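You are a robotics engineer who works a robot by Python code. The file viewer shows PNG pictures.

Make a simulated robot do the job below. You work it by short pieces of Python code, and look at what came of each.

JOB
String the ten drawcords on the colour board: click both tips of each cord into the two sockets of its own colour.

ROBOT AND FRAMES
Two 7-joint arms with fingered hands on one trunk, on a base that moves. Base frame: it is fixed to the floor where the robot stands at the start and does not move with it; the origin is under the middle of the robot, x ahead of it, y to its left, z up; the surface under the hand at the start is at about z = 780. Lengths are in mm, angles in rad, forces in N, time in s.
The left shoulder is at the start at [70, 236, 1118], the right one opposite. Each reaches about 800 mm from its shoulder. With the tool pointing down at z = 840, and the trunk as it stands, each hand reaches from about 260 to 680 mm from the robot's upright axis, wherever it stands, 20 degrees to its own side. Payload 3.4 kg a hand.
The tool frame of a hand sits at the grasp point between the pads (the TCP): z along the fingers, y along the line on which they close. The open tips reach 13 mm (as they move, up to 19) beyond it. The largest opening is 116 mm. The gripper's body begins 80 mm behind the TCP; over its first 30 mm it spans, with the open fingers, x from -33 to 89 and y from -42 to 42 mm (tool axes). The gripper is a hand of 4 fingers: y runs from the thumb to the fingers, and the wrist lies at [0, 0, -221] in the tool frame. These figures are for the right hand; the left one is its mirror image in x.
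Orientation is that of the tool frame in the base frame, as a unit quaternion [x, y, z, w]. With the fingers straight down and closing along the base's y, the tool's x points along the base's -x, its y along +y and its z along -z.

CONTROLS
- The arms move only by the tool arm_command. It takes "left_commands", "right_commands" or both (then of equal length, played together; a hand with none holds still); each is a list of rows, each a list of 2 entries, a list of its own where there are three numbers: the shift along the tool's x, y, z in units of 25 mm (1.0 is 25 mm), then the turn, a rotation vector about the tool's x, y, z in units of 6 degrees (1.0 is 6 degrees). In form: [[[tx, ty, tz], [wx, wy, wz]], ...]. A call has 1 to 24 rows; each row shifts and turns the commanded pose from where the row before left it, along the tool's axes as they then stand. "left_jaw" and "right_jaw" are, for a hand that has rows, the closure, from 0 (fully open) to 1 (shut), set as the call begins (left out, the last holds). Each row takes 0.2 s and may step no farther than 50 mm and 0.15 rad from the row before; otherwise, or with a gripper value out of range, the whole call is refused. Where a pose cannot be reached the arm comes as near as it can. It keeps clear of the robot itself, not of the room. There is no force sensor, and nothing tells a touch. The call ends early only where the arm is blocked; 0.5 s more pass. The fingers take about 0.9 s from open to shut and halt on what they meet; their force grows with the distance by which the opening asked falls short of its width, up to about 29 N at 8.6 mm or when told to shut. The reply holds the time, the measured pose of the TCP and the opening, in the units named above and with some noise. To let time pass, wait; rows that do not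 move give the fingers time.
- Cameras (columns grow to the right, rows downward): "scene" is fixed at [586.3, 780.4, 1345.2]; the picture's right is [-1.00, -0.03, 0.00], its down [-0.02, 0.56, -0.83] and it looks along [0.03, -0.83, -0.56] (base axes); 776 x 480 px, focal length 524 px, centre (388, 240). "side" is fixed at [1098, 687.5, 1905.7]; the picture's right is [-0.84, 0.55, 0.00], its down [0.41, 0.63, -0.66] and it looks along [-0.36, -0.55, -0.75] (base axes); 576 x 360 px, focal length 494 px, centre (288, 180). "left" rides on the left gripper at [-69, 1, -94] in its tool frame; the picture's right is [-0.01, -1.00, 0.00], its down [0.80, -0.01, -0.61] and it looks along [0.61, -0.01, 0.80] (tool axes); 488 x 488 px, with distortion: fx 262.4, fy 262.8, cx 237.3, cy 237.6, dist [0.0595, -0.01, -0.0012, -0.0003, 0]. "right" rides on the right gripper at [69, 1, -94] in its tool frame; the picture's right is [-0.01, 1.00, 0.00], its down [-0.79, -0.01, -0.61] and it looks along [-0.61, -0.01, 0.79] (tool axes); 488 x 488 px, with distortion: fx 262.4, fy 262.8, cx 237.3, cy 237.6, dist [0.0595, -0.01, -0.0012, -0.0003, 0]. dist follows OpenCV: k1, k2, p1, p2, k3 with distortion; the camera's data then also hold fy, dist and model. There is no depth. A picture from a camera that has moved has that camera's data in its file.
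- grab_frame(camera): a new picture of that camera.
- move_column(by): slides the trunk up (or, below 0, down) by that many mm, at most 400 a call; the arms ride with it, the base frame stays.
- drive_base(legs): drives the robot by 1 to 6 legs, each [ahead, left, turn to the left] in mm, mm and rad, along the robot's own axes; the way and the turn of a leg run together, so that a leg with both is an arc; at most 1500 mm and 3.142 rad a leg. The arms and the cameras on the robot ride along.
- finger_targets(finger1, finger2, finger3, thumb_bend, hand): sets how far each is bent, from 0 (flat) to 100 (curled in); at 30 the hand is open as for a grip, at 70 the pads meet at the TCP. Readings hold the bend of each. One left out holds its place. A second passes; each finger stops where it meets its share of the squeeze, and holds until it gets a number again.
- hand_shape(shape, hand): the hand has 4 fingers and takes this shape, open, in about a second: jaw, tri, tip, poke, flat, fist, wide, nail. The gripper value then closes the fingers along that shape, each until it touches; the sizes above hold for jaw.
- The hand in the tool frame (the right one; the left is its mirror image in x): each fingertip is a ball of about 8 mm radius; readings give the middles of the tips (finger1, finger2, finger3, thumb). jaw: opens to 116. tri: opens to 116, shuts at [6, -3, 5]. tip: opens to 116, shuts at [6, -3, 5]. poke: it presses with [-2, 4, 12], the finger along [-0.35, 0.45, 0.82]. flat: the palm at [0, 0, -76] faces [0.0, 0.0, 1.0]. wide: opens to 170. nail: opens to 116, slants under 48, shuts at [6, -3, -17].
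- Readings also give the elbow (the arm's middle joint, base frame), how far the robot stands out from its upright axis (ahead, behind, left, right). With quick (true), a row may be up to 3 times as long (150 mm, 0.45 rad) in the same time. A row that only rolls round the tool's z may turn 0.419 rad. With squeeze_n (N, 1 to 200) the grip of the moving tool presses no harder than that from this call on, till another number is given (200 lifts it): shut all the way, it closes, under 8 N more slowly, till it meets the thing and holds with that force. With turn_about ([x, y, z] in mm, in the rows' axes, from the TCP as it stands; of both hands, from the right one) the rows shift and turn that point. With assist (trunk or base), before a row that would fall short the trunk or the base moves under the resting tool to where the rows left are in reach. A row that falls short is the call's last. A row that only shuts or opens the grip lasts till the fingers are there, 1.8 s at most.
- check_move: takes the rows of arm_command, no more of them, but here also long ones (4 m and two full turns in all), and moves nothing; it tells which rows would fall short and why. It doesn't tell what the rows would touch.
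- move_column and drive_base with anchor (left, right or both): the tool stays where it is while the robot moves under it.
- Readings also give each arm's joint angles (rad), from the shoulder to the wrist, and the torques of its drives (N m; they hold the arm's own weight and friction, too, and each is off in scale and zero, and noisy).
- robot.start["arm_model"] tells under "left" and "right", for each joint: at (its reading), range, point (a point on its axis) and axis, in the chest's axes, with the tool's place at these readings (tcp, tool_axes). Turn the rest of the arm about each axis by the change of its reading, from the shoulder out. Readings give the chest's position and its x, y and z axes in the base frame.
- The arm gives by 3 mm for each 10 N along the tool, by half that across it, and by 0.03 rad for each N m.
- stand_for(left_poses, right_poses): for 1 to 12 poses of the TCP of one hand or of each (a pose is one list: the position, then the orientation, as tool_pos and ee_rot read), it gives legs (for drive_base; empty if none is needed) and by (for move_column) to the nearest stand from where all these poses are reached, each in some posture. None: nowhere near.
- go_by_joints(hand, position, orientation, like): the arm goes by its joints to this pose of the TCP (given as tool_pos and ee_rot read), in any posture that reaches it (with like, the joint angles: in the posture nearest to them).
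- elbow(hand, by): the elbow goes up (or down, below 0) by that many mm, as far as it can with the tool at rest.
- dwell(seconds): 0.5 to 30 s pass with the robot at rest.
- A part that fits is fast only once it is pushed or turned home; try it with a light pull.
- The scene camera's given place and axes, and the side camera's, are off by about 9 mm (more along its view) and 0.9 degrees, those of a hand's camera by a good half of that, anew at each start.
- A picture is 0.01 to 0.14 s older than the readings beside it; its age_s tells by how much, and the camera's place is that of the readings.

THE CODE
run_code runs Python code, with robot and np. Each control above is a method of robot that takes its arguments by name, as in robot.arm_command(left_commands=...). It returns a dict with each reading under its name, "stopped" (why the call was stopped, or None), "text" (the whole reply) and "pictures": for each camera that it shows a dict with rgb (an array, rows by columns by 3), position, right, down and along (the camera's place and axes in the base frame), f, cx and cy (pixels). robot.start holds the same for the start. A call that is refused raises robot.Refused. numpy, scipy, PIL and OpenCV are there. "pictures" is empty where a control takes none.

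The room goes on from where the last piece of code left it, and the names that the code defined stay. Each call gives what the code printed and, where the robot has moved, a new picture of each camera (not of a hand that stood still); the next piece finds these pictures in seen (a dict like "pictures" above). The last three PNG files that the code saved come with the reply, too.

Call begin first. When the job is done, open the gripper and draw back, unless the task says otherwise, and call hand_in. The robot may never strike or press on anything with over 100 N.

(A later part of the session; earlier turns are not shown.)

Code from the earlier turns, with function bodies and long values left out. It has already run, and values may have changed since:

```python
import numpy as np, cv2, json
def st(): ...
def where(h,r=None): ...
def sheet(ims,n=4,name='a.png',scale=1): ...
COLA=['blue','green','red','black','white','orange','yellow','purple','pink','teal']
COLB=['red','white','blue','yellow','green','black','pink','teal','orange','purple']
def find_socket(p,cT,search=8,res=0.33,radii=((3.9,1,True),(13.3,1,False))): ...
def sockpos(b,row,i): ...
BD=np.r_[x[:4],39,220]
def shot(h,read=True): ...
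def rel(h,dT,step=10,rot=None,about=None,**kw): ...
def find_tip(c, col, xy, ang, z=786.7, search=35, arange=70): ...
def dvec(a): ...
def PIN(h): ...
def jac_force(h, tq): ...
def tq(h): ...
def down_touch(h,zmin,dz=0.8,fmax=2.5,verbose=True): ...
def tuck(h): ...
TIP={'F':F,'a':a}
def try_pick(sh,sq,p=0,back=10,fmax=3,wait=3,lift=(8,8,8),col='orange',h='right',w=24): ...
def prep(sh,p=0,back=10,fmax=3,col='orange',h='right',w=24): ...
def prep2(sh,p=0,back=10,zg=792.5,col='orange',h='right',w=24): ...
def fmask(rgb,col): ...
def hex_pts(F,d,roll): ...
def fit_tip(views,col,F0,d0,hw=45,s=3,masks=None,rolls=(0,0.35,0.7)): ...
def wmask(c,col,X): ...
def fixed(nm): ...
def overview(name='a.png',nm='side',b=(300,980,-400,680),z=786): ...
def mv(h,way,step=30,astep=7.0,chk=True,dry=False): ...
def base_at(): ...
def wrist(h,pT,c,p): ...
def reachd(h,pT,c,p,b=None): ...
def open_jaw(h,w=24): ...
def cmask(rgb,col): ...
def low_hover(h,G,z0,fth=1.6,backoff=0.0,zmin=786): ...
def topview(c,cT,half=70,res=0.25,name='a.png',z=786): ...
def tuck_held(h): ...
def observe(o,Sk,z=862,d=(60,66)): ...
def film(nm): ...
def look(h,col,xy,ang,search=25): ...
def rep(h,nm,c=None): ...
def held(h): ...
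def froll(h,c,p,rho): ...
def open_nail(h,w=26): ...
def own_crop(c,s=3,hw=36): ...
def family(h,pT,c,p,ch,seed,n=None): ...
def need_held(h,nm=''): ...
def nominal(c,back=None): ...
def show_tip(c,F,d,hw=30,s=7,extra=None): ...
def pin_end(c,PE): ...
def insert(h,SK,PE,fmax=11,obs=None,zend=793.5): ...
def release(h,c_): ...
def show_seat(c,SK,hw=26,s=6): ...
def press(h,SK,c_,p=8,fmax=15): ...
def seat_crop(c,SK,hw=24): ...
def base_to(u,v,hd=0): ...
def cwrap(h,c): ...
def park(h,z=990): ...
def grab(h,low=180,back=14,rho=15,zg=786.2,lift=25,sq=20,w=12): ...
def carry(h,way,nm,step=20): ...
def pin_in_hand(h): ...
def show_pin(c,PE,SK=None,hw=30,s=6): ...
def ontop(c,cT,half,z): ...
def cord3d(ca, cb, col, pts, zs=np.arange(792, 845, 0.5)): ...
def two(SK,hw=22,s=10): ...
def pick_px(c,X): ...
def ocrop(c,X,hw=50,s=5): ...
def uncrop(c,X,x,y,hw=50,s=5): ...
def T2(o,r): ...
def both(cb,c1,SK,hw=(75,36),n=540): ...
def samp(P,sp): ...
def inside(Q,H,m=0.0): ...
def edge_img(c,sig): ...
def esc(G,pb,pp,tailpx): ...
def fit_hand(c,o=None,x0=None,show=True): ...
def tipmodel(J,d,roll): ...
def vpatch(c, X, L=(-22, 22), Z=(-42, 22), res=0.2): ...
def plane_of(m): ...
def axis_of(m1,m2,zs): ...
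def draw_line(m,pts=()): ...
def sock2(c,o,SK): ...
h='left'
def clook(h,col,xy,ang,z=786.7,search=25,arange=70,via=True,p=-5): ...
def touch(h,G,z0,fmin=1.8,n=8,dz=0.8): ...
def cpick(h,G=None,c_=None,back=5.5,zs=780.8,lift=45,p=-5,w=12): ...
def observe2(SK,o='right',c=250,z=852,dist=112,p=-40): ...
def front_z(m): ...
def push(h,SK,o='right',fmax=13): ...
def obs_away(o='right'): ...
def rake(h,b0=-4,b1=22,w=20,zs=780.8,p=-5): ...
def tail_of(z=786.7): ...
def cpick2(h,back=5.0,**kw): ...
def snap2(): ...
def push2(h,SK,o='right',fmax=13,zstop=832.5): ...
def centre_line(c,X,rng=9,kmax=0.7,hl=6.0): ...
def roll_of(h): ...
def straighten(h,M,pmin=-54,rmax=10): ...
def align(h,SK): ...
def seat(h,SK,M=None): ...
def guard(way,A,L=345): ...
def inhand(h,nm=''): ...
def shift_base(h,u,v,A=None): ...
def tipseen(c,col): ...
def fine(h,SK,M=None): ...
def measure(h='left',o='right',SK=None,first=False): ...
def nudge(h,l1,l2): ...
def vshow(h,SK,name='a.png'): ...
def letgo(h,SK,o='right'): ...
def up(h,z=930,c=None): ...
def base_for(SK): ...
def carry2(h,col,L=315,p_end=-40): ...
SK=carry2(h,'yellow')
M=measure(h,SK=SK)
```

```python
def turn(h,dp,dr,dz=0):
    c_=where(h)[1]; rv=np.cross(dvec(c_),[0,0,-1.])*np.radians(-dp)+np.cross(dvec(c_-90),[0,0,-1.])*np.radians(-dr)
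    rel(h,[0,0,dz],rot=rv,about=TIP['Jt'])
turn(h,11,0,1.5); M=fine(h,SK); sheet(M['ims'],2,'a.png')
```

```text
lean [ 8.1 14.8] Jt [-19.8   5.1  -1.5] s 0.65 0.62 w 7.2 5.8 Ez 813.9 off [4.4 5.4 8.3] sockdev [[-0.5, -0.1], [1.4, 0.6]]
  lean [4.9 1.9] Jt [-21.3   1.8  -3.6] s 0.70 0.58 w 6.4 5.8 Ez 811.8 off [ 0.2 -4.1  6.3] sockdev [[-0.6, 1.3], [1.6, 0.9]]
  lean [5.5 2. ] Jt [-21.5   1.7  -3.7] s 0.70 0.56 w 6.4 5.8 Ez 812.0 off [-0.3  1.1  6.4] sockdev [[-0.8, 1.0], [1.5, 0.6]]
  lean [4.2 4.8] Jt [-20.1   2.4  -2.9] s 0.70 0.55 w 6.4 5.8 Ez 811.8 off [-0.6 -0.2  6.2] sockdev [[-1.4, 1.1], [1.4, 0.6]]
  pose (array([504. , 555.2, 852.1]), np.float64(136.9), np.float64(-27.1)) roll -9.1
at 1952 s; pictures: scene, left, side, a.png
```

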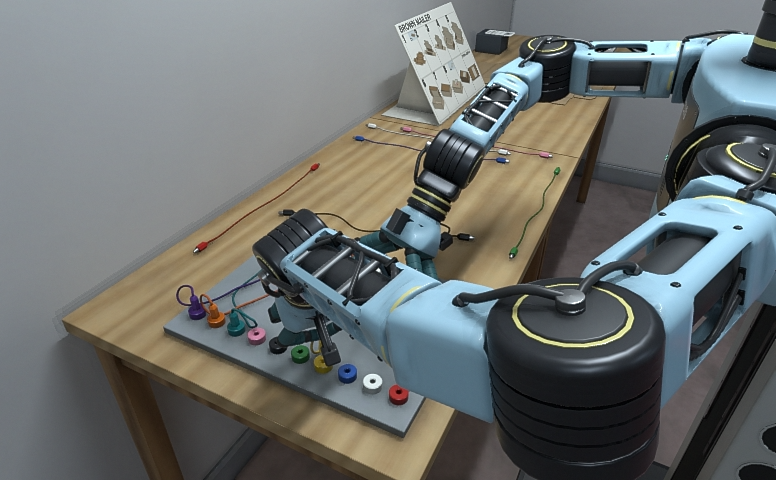

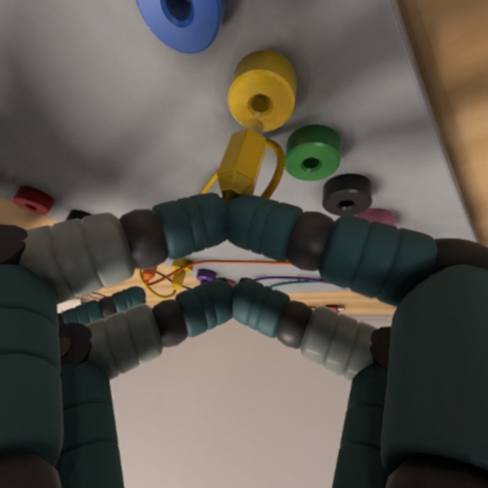

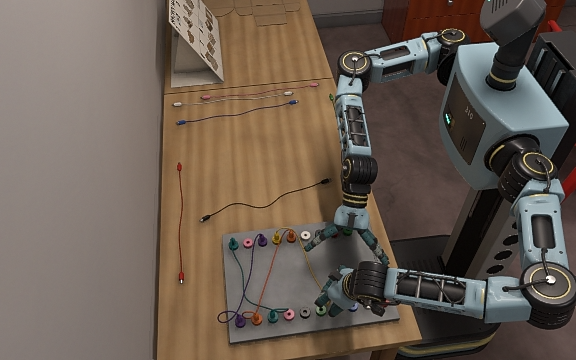

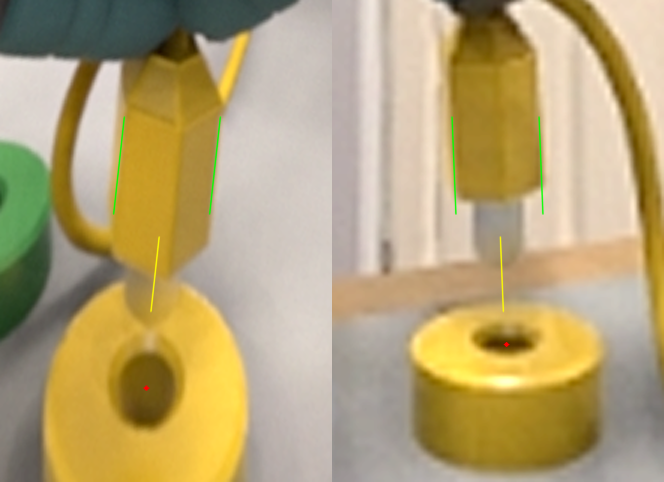

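```python
_measure=measure
def measure(h='left',o='right',SK=None,first=False):
    M=_measure(h,o,SK,first)
    if SK is not None:
        q=M['q']; X=(M['J']+M['E'])/2+[0,0,2]; m2=centre_line(q,X,4); P=find_socket(q,SK+[0,0,1],search=5)[0]; o_=m2['o']; r=P-o_
        zS=(o_+r*((M['S']-o_)@m2['n'])/(r@m2['n']))[2]; zf=front_z(m2); ez=zf-10*abs(M['d'][2])-(zS-805.5); M['dz']=float(np.clip(ez-M['E'][2],-2,5)); print('    true Ez %.1f (corr %.1f)'%(ez,ez-M['E'][2]))
    return M
def seat(h,SK,M=None,pics=False):
    M=M or TIP['M']; c=shot(h); TIP['t0']=tq(h); Et=TIP['Et']; log=[]; dz=M.get('dz',0); ims=[]
    rel(h,[0,0,min(0,808-dz-pin_end(c,Et)[2])],step=2); D=M['E']-M['J']; D[2]=0; big=np.linalg.norm(D)>6.5
    for k in range(9):
        rel(h,[0,0,-1.4]); c=shot(h); f=jac_force(h,tq(h)-TIP['t0']); z=pin_end(c,Et)[2]+dz; log.append((round(float(z),1),round(float(f[2]),1)))
        if f[2]>(2.8 if big else 4) or z<801: break
    print('  enter',log)
    if z>(804.8 if big else 803.3): sheet([ocrop(c,SK+[0,0,14],75,3),ocrop(shot('right',read=False),SK+[0,0,14],30,7.5)],2,'b.png'); raise RuntimeError('early contact')
    if big: rel(h,D*0.7,step=1.5)
    push2(h,SK); return letgo(h,SK)
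nudge(h,-0.3,0.6); M=measure(h,SK=SK); TIP['M']=M; sheet(M['ims'],2,'a.png'); print(seat(h,SK))
```

```text
nudge [ 0.6 -0.2]
  lean [5.6 1.9] Jt [-20.6   2.1  -3.2] s 0.70 0.57 w 6.4 5.8 Ez 811.5 off [ 0.8 -1.9  6. ] sockdev [[-1.3, 0.7], [1.5, 0.6]]
    true Ez 816.9 (corr 5.4)
  enter [(806.4, 0.1), (805.4, 1.3), (804.6, 2.8), (802.9, 1.6), (802.3, 3.6), (801.9, 5.5)]
  push [(836.2, 7.1), (835.9, 9.4), (835.1, 9.8), (833.8, 9.9), (831.5, 8.9), (831.2, 12.4), (831.1, 14.5)] lat [0.4 1.5]
  pull [(831.6, 5.9), (831.7, 5.4), (832.2, 3.4), (832.1, 1.0), (832.1, 0.3), (832.4, -1.2), (832.6, -3.1)]
True
at 1981 s; pictures: scene, left, side, a.png, b.png
```

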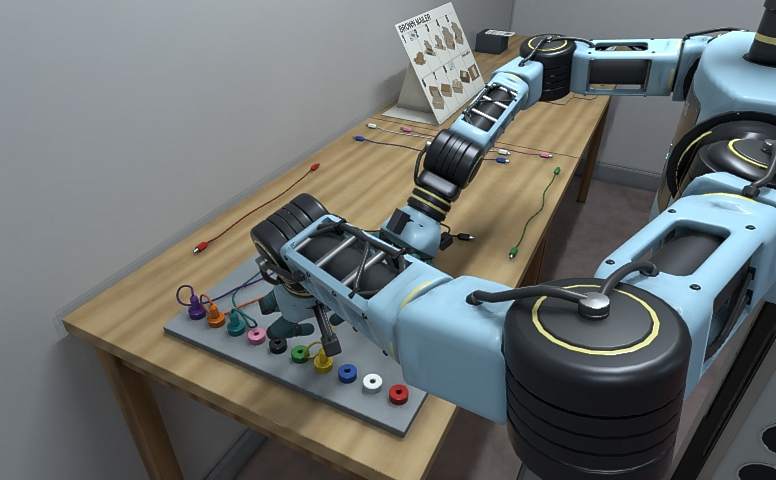

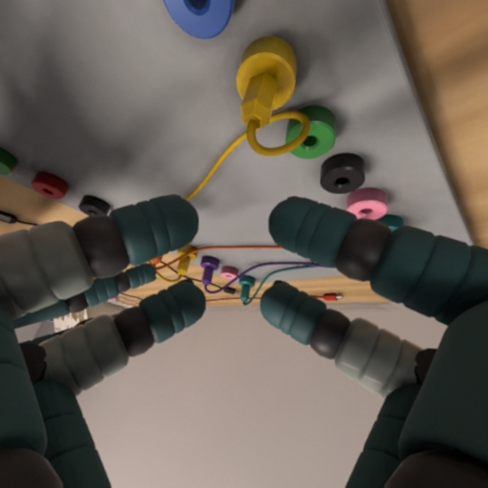

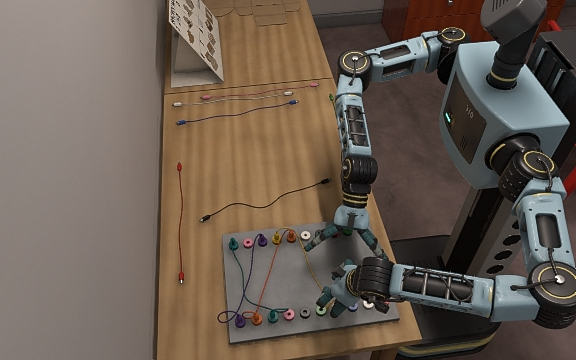

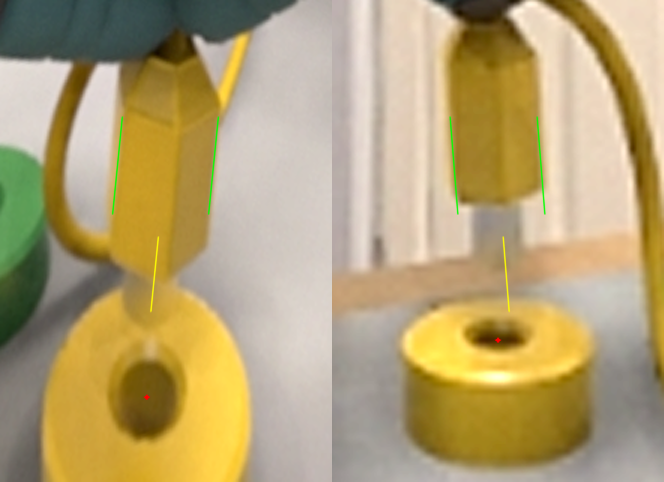

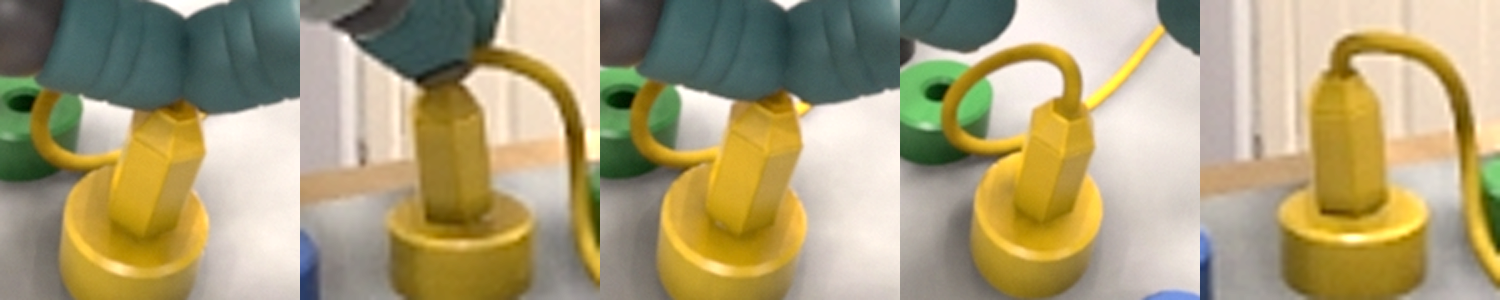

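```python
obs_away(); up(h,950,160)
base_to(45,100,0); print(base_at()); clook(h,'black',(457,138),195)
```

```text
(array([45.805, 98.755]), 0.0020000000000000018)
found [449.  136.  786.7] 193 0.55
at 1996 s; pictures: scene, right, left, side, t.png, a.png
```

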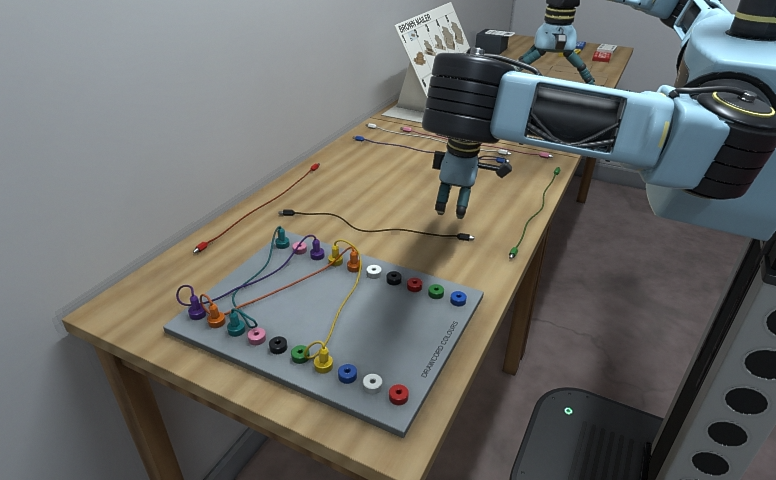

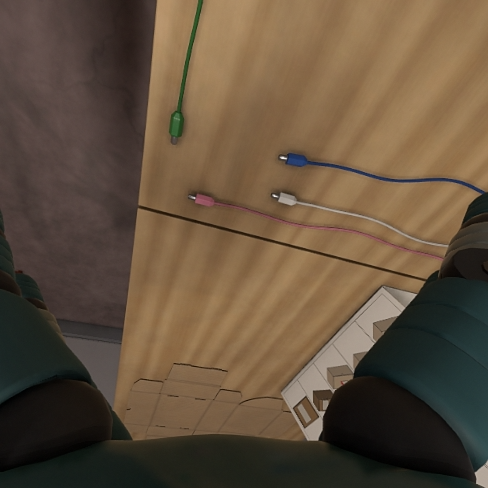

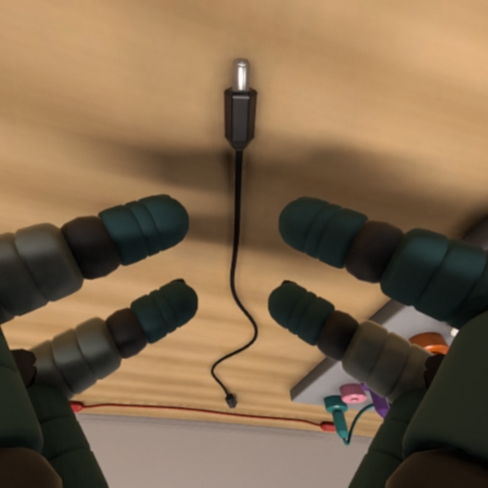

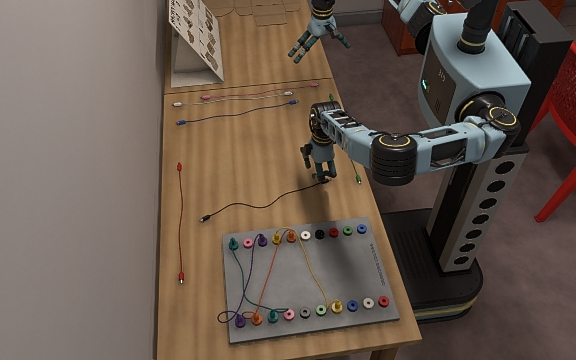

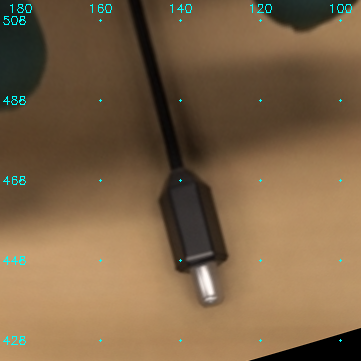

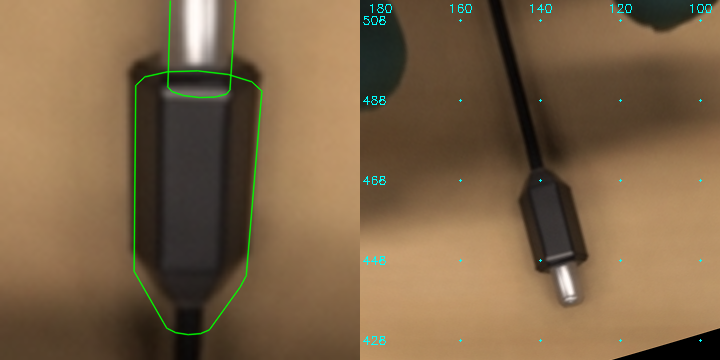

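```python
_cm2=cmask
def cmask(rgb,col):
    if col=='black':
        f=cv2.GaussianBlur(rgb,(0,0),0.6).astype(np.float32); return ((f.max(2)<68)&(f[...,1]<f[...,0]*1.25+2)).astype(np.float32)
    return _cm2(rgb,col)
F,a,s,im=find_tip(TIP['c'],'black',(457,138),195,search=15,arange=21); print(F,a,s); TIP.update(F=F,a=a)
def carry1(h,col,p_end=-40):
    SK=sockpos(BD,0,COLA.index(col)); x,c,p=where(h); c=cwrap(h,c)
    mv(h,[(x+[0,0,45],c,-5),((SK[0],250,885),(c+135)/2,-15)],step=15); inhand(h)
    b,_=base_at(); tu,tv=base_for(SK)
    if abs(b[0]-tu)>35 or abs(b[1]-tv)>70: raise RuntimeError('base not placed')
    mv(h,[((SK[0],SK[1],890),135,p_end)],step=15); inhand(h); observe2(SK); return SK
cpick2(h,back=5.2,lift=40); SK=carry1(h,'black'); M=align(h,SK)
```

```text
[448.61 135.44 786.7 ] 193.6203228595078 0.8807839132791638
  tail at 14.0 cord w 11.9 lat -0.1
   at [475.1 142.  782.1] [[-18.4, 13.8, -18.0], [-19.2, -14.5, -16.9]] [ 0.1 -0.  -0.1]
   shut [475.  142.  782.2] [[-19.3, 5.3, -17.4], [-19.6, -6.2, -17.5]] [-0.1 -0.1  0.4]
   up [474.4 142.4 822.2] [[-19.7, 7.2, -17.1], [-19.2, -4.7, -18.7]] [-0.1  0.2  0.3]
  seen 0.89
  in hand  0.98 [ 7.2 -4.7]
  in hand  0.71 [ 6.1 -4.7]
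  lean [-10.9  29.2] Jt [-20.7   0.  -11.5] s 0.63 0.55 w 7.2 6.4 Ez 862.4
  lean [-5.7 18. ] Jt [-21.5   0.4 -11. ] s 0.67 0.63 w 7.0 6.2 Ez 825.8
  lean [-6.5 18.9] Jt [-21.5   0.4 -10.9] s 0.67 0.63 w 7.0 6.2 Ez 812.7 off [-1.6  2.3  7.1] sockdev [[-3.1, 1.8], [1.9, 0.7]]
    true Ez 817.1 (corr 4.5)
  lean [-5.8 18.1] Jt [-21.1   0.5 -10.5] s 0.67 0.68 w 7.0 6.2 Ez 814.6 off [ 0.6 -0.4  9.1] sockdev [[-1.9, 1.8], [1.8, 0.6]]
    true Ez 817.4 (corr 2.7)
  pose (array([517.4, 321.8, 849.8]), np.float64(133.7), np.float64(-54.0)) roll -9.3
at 2029 s; pictures: scene, right, left, side, p.png, a.png
```

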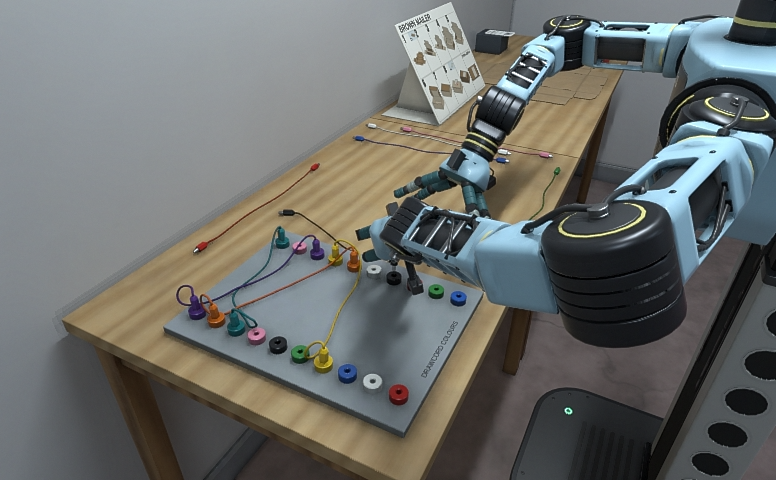

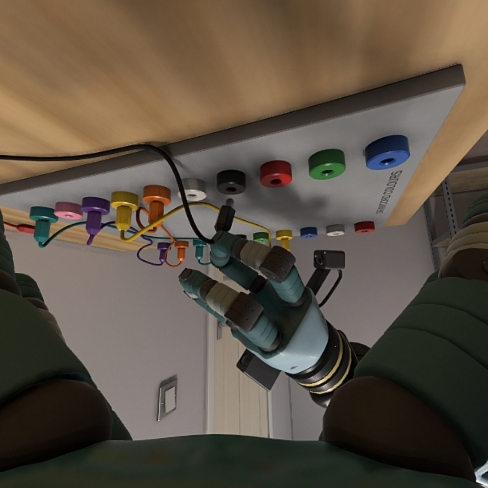

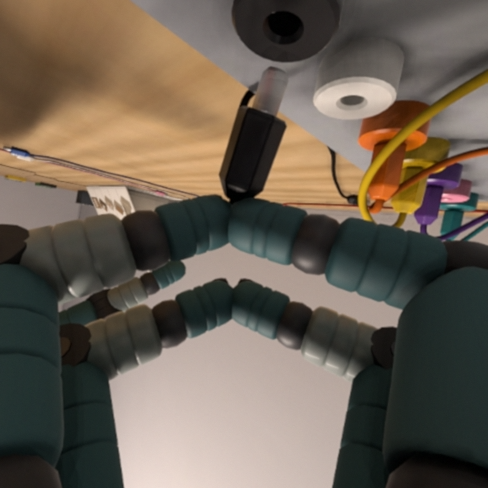

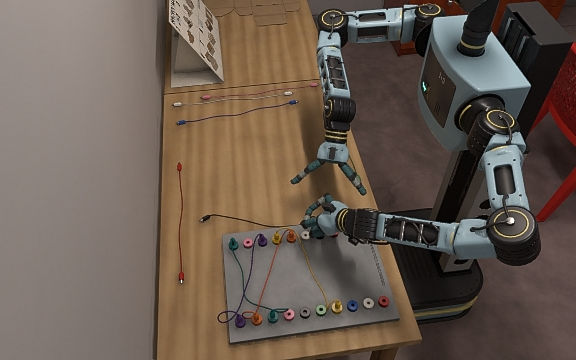

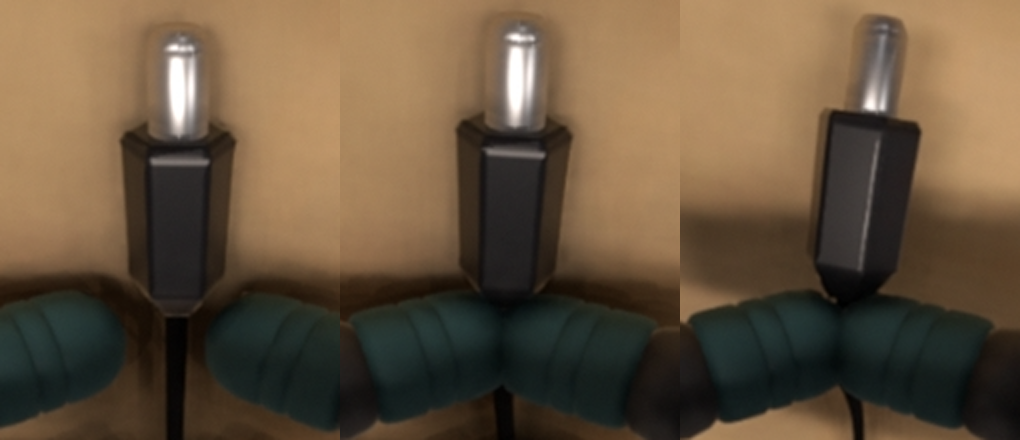

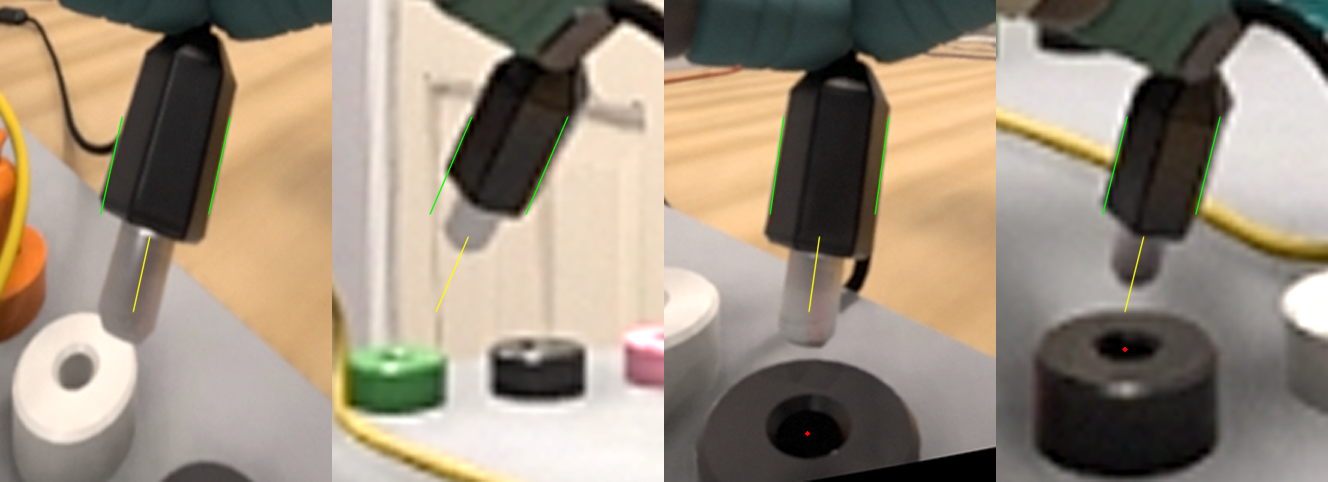

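```python
nudge(h,0,-1.2); print(seat(h,SK))
```

```text
nudge [-0.9  1. ]
  enter [(806.5, 1.0), (805.6, 4.1)]
Traceback (most recent call last):
  File "code168", line 1, in <module>
    nudge(h,0,-1.2); print(seat(h,SK))
                           ~~~~^^^^^^
  File "code165", line 15, in seat
    if z>(804.8 if big else 803.3): sheet([ocrop(c,SK+[0,0,14],75,3),ocrop(shot('right',read=False),SK+[0,0,14],30,7.5)],2,'b.png'); raise RuntimeError('early contact')
                                                                                                                                     ^^^^^^^^^^^^^^^^^^^^^^^^^^^^^^^^^^^
RuntimeError: early contact
at 2033 s; pictures: scene, left, side, b.png
```

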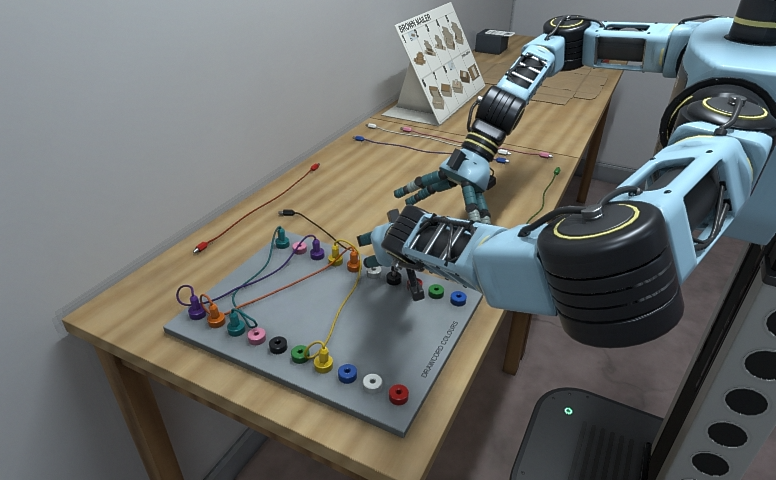

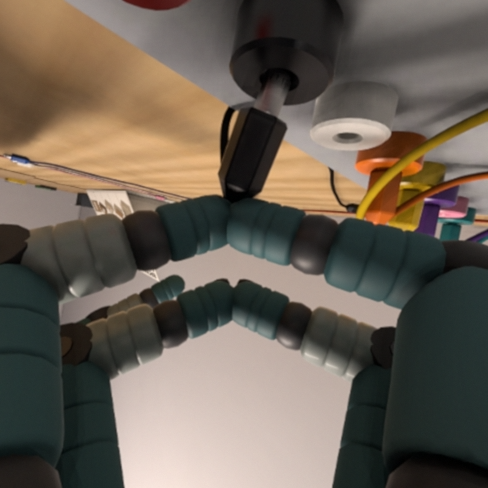

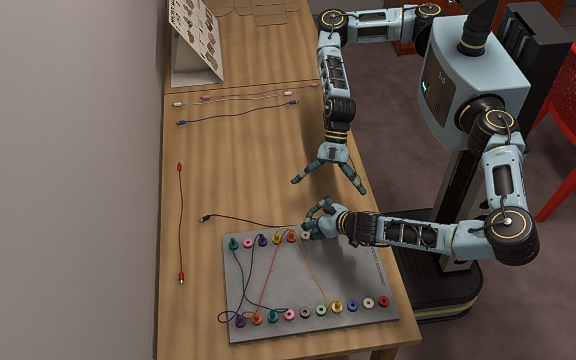

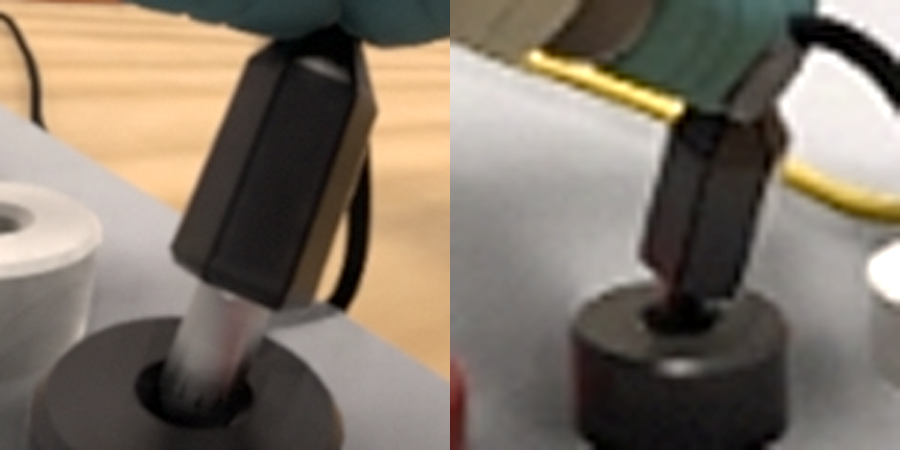

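```python
def standup(h,SK,fr=0.75):
    M=TIP['M']; D=M['E']-M['J']; D[2]=0; log=[]
    for k in range(3):
        rel(h,D*fr/3,step=1.5); st(); f=jac_force(h,tq(h)-TIP['t0']); log.append(f.round(1).tolist())
        if f[2]<1.5: rel(h,[0,0,-0.9])
    print('  standup',log)
standup(h,SK); push2(h,SK); print(letgo(h,SK))
```

```text
standup [[1.3, -1.3, 4.6], [0.4, -0.3, 4.8], [1.4, -0.9, 3.2]]
  push [(835.8, 6.6), (835.2, 7.8), (833.0, 6.2), (831.3, 6.8), (830.2, 11.0), (829.8, 15.2)] lat [1.5 0.2]
  pull [(831.1, 1.8), (831.3, 0.4), (831.9, -3.4)]
True
at 2052 s; pictures: scene, left, side, b.png
```

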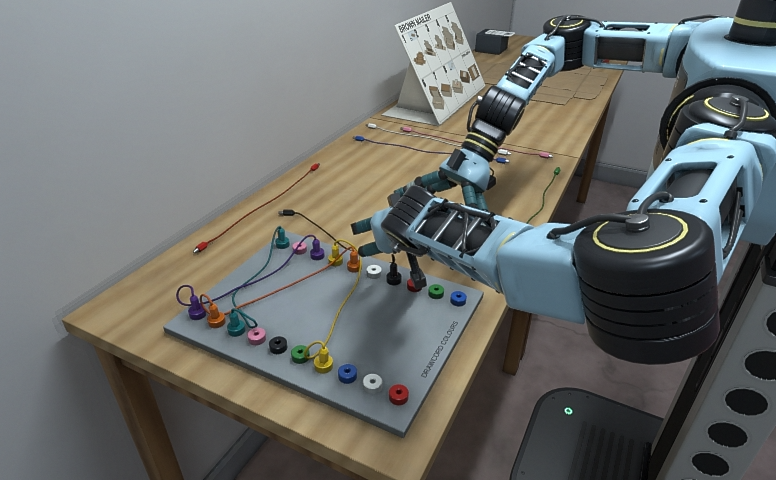

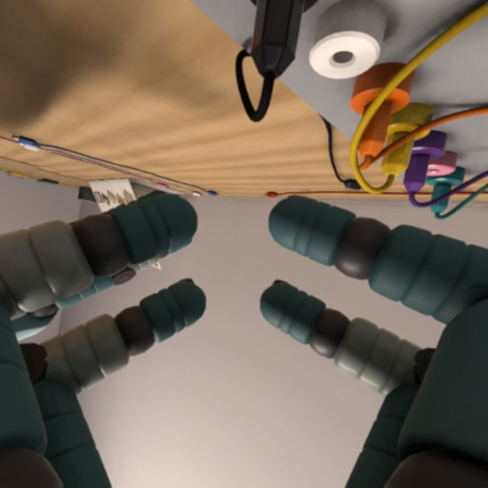

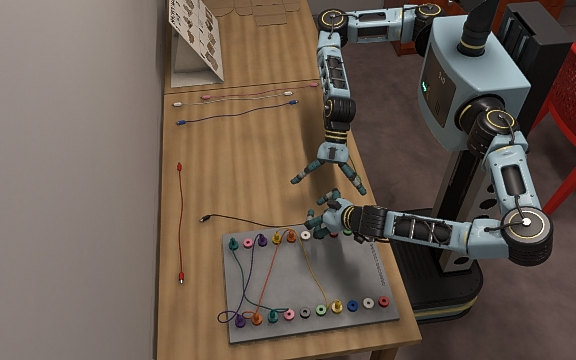

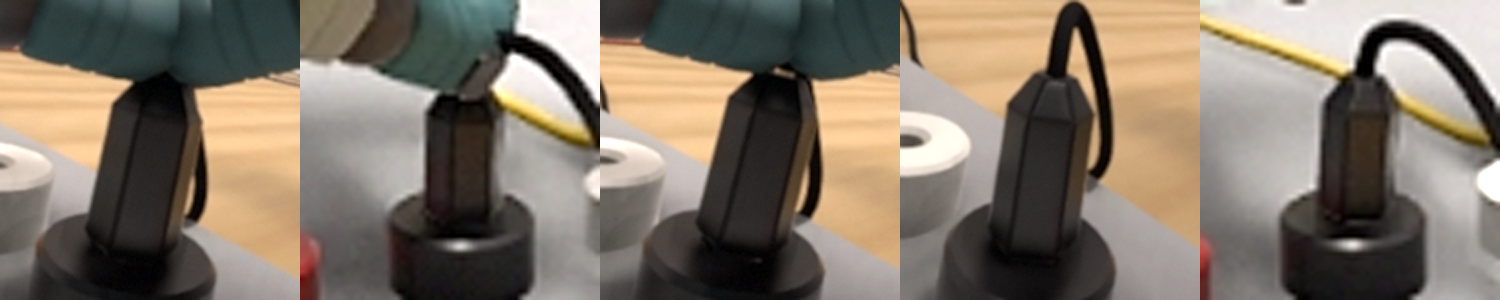

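```python
obs_away(); up(h,950,180); mv(h,[((560,330,960),250,-5)])
base_to(256,0,0); print(base_at(),where(h))
print(mv(h,[((800,226,900),300,-5),((803,226,800),378,-5)],dry=True))
clook(h,'black',(820,232),372)
```

```text
(array([259.3  ,  -1.347]), 0.009000000000000008) (array([768.1, 234.2, 959.2]), np.float64(249.8), np.float64(-4.6))
True
found [834.  226.9 786.7] 350 0.8
at 2074 s; pictures: scene, right, left, side, t.png, a.png
```

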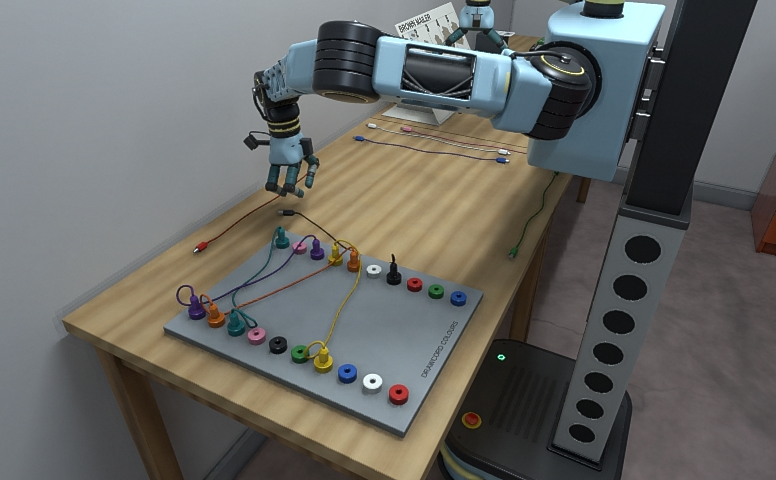

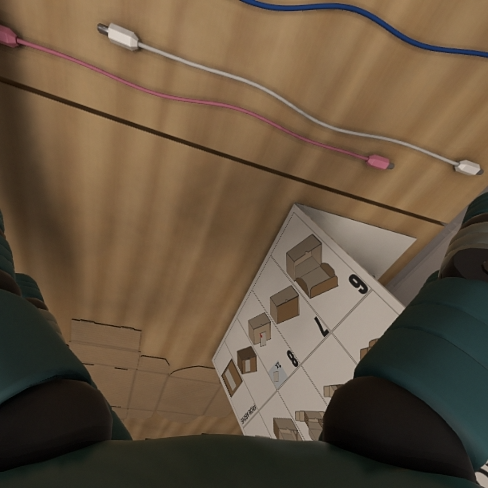

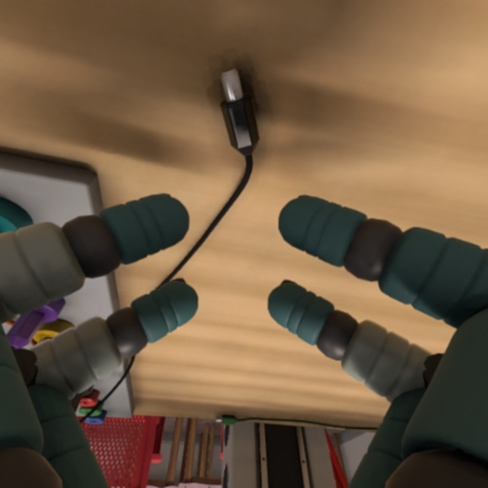

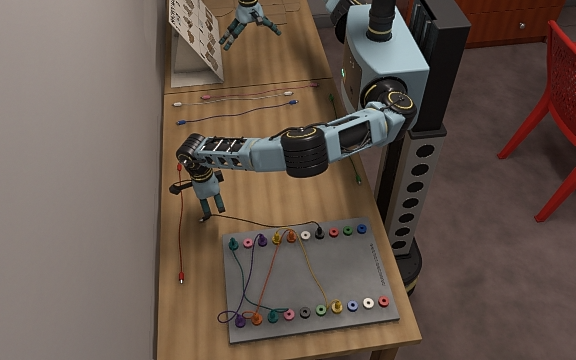

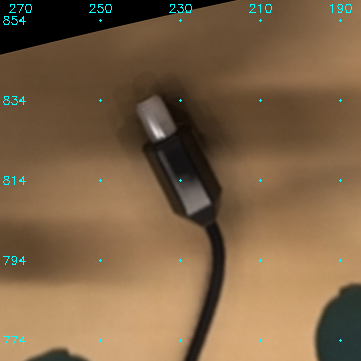

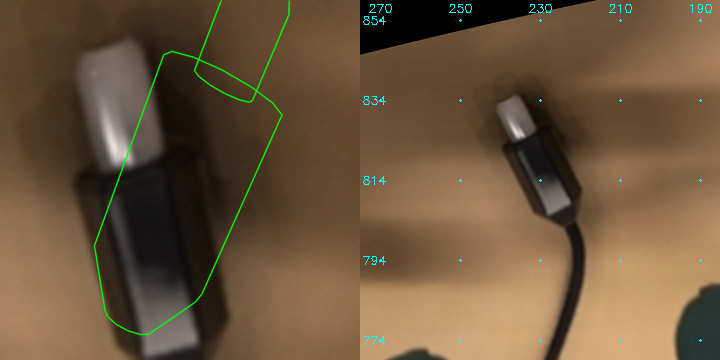

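```python
def seat(h,SK,M=None):
    M=M or TIP['M']; c=shot(h); TIP['t0']=tq(h); Et=TIP['Et']; log=[]; D=M['E']-M['J']; D[2]=0; big=np.linalg.norm(D)>6.5; dz=M.get('dz',0)*(0.4 if big else 0.8)
    rel(h,[0,0,min(0,808.5-dz-pin_end(c,Et)[2])],step=2)
    for k in range(10):
        rel(h,[0,0,-1.4]); c=shot(h); f=jac_force(h,tq(h)-TIP['t0']); z=pin_end(c,Et)[2]+dz; log.append((round(float(z),1),round(float(f[2]),1)))
        if f[2]>(2.8 if big else 4) or z<800: break
    print('  enter',log)
    if z>(804.8 if big else 803.3): sheet([ocrop(c,SK+[0,0,14],75,3),ocrop(shot('right',read=False),SK+[0,0,14],30,7.5)],2,'b.png'); raise RuntimeError('early contact')
    if big: standup(h,SK)
    push2(h,SK); return letgo(h,SK)
TIP.update(F=np.array([826,233,786.7]),a=25.)
cc=cpick(h,G=(798.5,221),c_=376,lift=40)
if tipseen(cc,'black')>0.4: SK=carry2(h,'black'); M=align(h,SK)
```

```text
at [797.7 222.  782.9] [[-18.6, 13.6, -17.2], [-18.7, -14.1, -16.5]] [-0.   0.1 -0.7]
   shut [797.6 222.3 783.1] [[-19.3, 6.5, -15.1], [-18.7, -4.8, -15.5]] [ 0.3  0.1 -0.4]
   up [798.  221.1 823.2] [[-19.9, 6.9, -15.1], [-18.7, -4.8, -15.5]] [-0.   0.3 -0.3]
  seen 0.93
  in hand  0.92 [ 6.9 -3.8]
  in hand  0.96 [ 6.9 -3.8]
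  lean [1.6 4.3] Jt [-22.2   1.8  -5.5] s 0.60 0.70 w 7.4 6.0 Ez 848.7
  lean [ 1.7 -1.9] Jt [-23.    1.1  -5.5] s 0.65 0.70 w 6.4 6.2 Ez 829.3
  lean [0.9 2.4] Jt [-22.6   0.9  -5.1] s 0.68 0.71 w 6.2 6.0 Ez 812.5 off [0.2 0.8 6.9] sockdev [[-2.3, 1.3], [0.9, -1.2]]
    true Ez 814.8 (corr 2.3)
  pose (array([584.5, 555.7, 853.9]), np.float64(135.0), np.float64(-39.4)) roll -3.9
at 2115 s; pictures: scene, right, left, side, p.png, a.png
```

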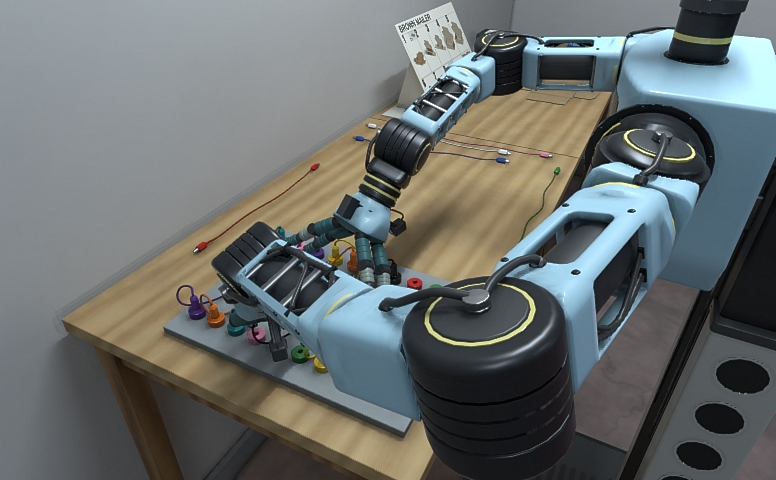

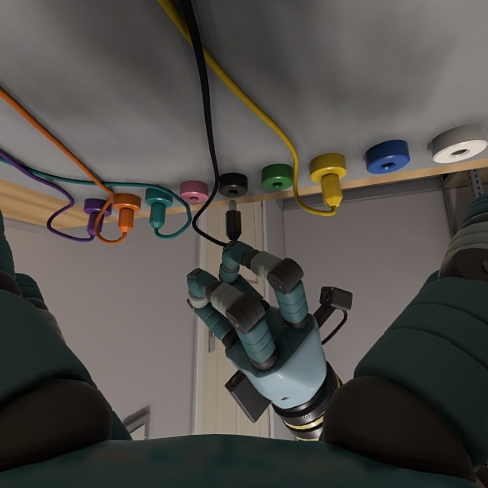

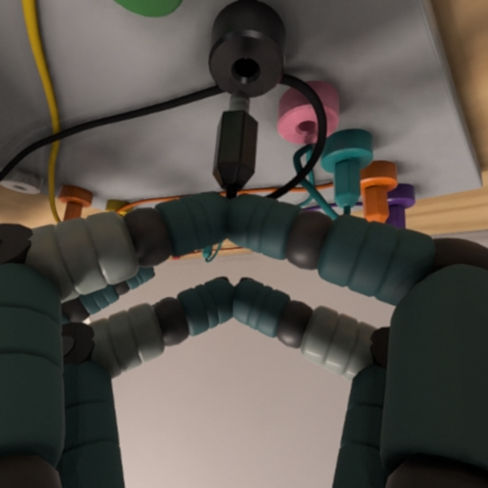

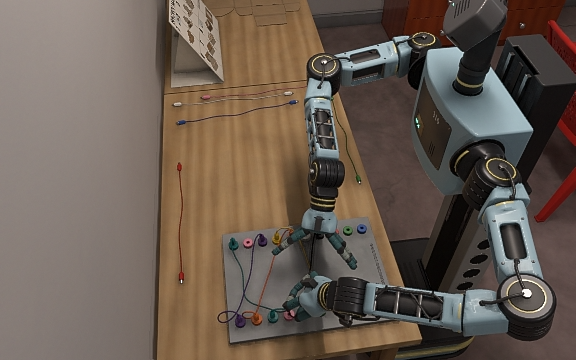

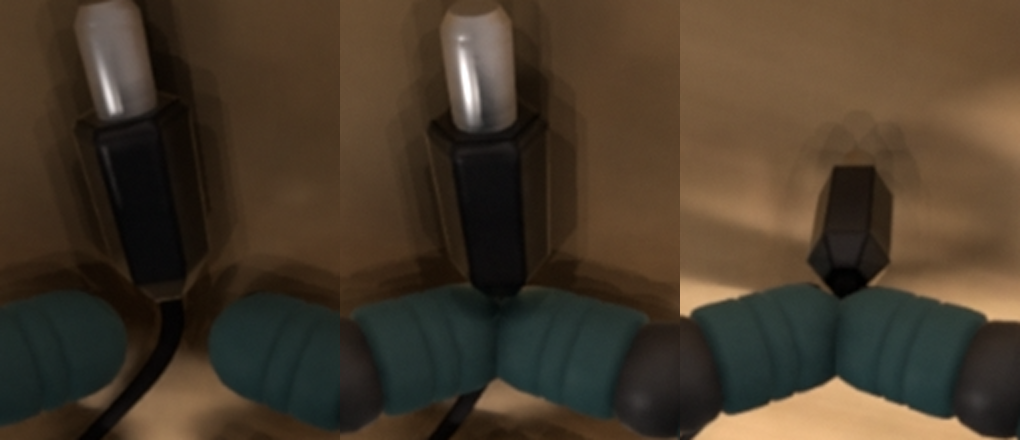

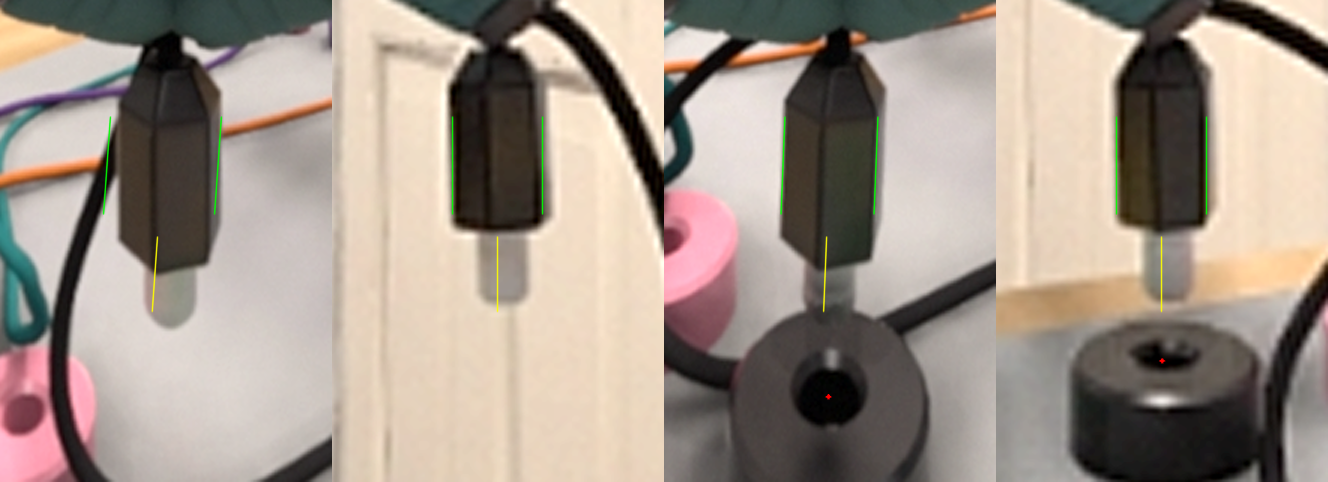

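```python
turn(h,11,2,1.0); M=fine(h,SK); sheet(M['ims'],2,'a.png')
if np.linalg.norm(M['d'][:2])<0.17: print(seat(h,SK))
```

```text
lean [0. 0.] Jt [-22.7   0.9  -5.6] s 0.65 0.71 w 6.2 6.0 Ez 815.5 off [-0. -1. 10.] sockdev [[-0.7, 0.3], [1.1, -1.6]]
    true Ez 816.6 (corr 1.0)
  lean [0. 0.] Jt [-22.5   0.9  -5.5] s 0.65 0.70 w 6.2 6.0 Ez 815.5 off [ 0.2 -0.5 10. ] sockdev [[-0.7, 0.3], [1.1, -1.7]]
    true Ez 816.6 (corr 1.1)
  pose (array([586.5, 554.6, 855.5]), np.float64(135.5), np.float64(-28.4)) roll -2.0
  enter [(806.4, 0.0), (804.6, -0.5), (803.8, 0.9), (803.3, 1.8), (800.6, 2.7), (799.6, 3.2)]
  push [(838.2, 4.9), (838.1, 4.8), (836.4, 7.5), (836.6, 8.2), (833.0, 5.8), (831.9, 6.9), (831.7, 9.3), (831.4, 11.6), (830.7, 16.5)] lat [2.  0.5]
  pull [(831.7, 7.8), (831.9, 5.4), (832.0, 3.8), (832.5, 3.4), (832.3, -0.0), (834.2, -0.6), (834.3, -4.3)]
True
at 2149 s; pictures: scene, left, side, a.png, b.png
```

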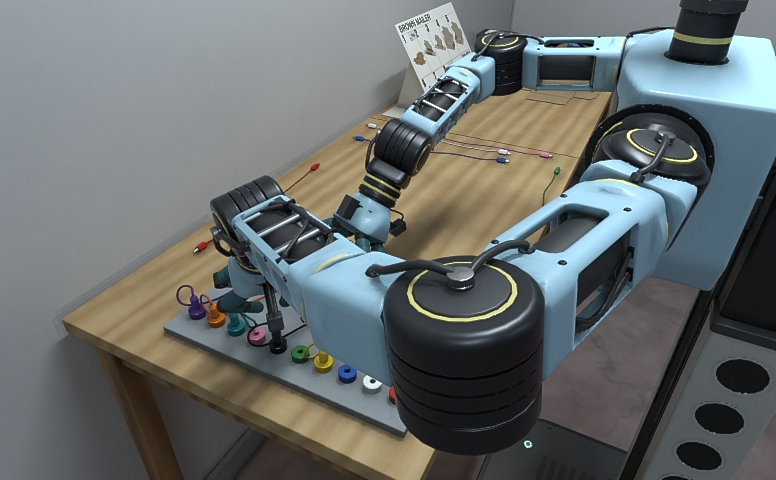

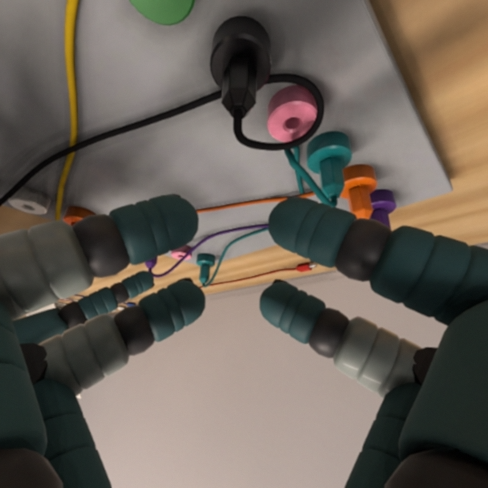

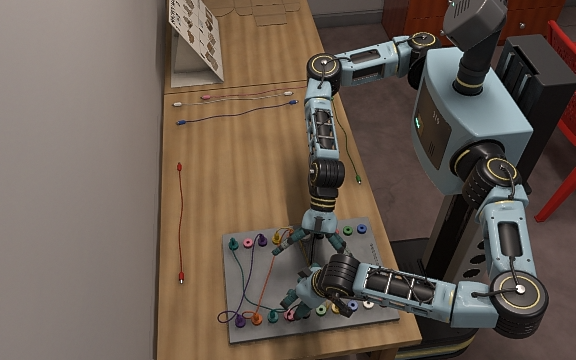

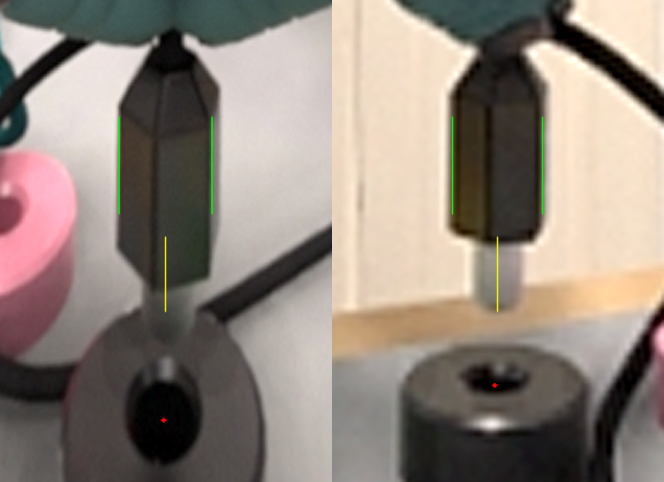

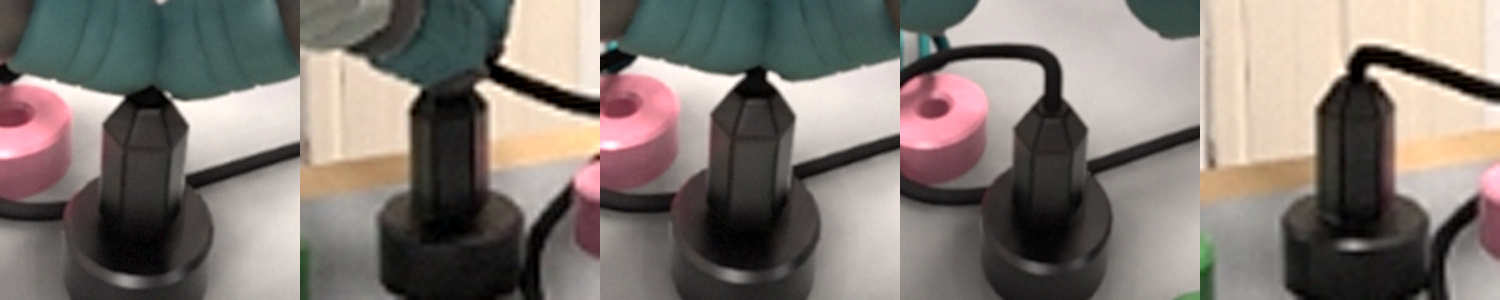

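```python
obs_away(); up(h,950,160); print(base_for(sockpos(BD,0,1)))
base_to(-39,80,0); print(base_at()); clook(h,'green',(356,145),90)
```

```text
(-38.525877863912854, 70)
(array([-35.005,  83.041]), 0.008000000000000007)
found [356.  153.2 786.7] 91 0.8
at 2166 s; pictures: scene, right, left, side, t.png, a.png
```

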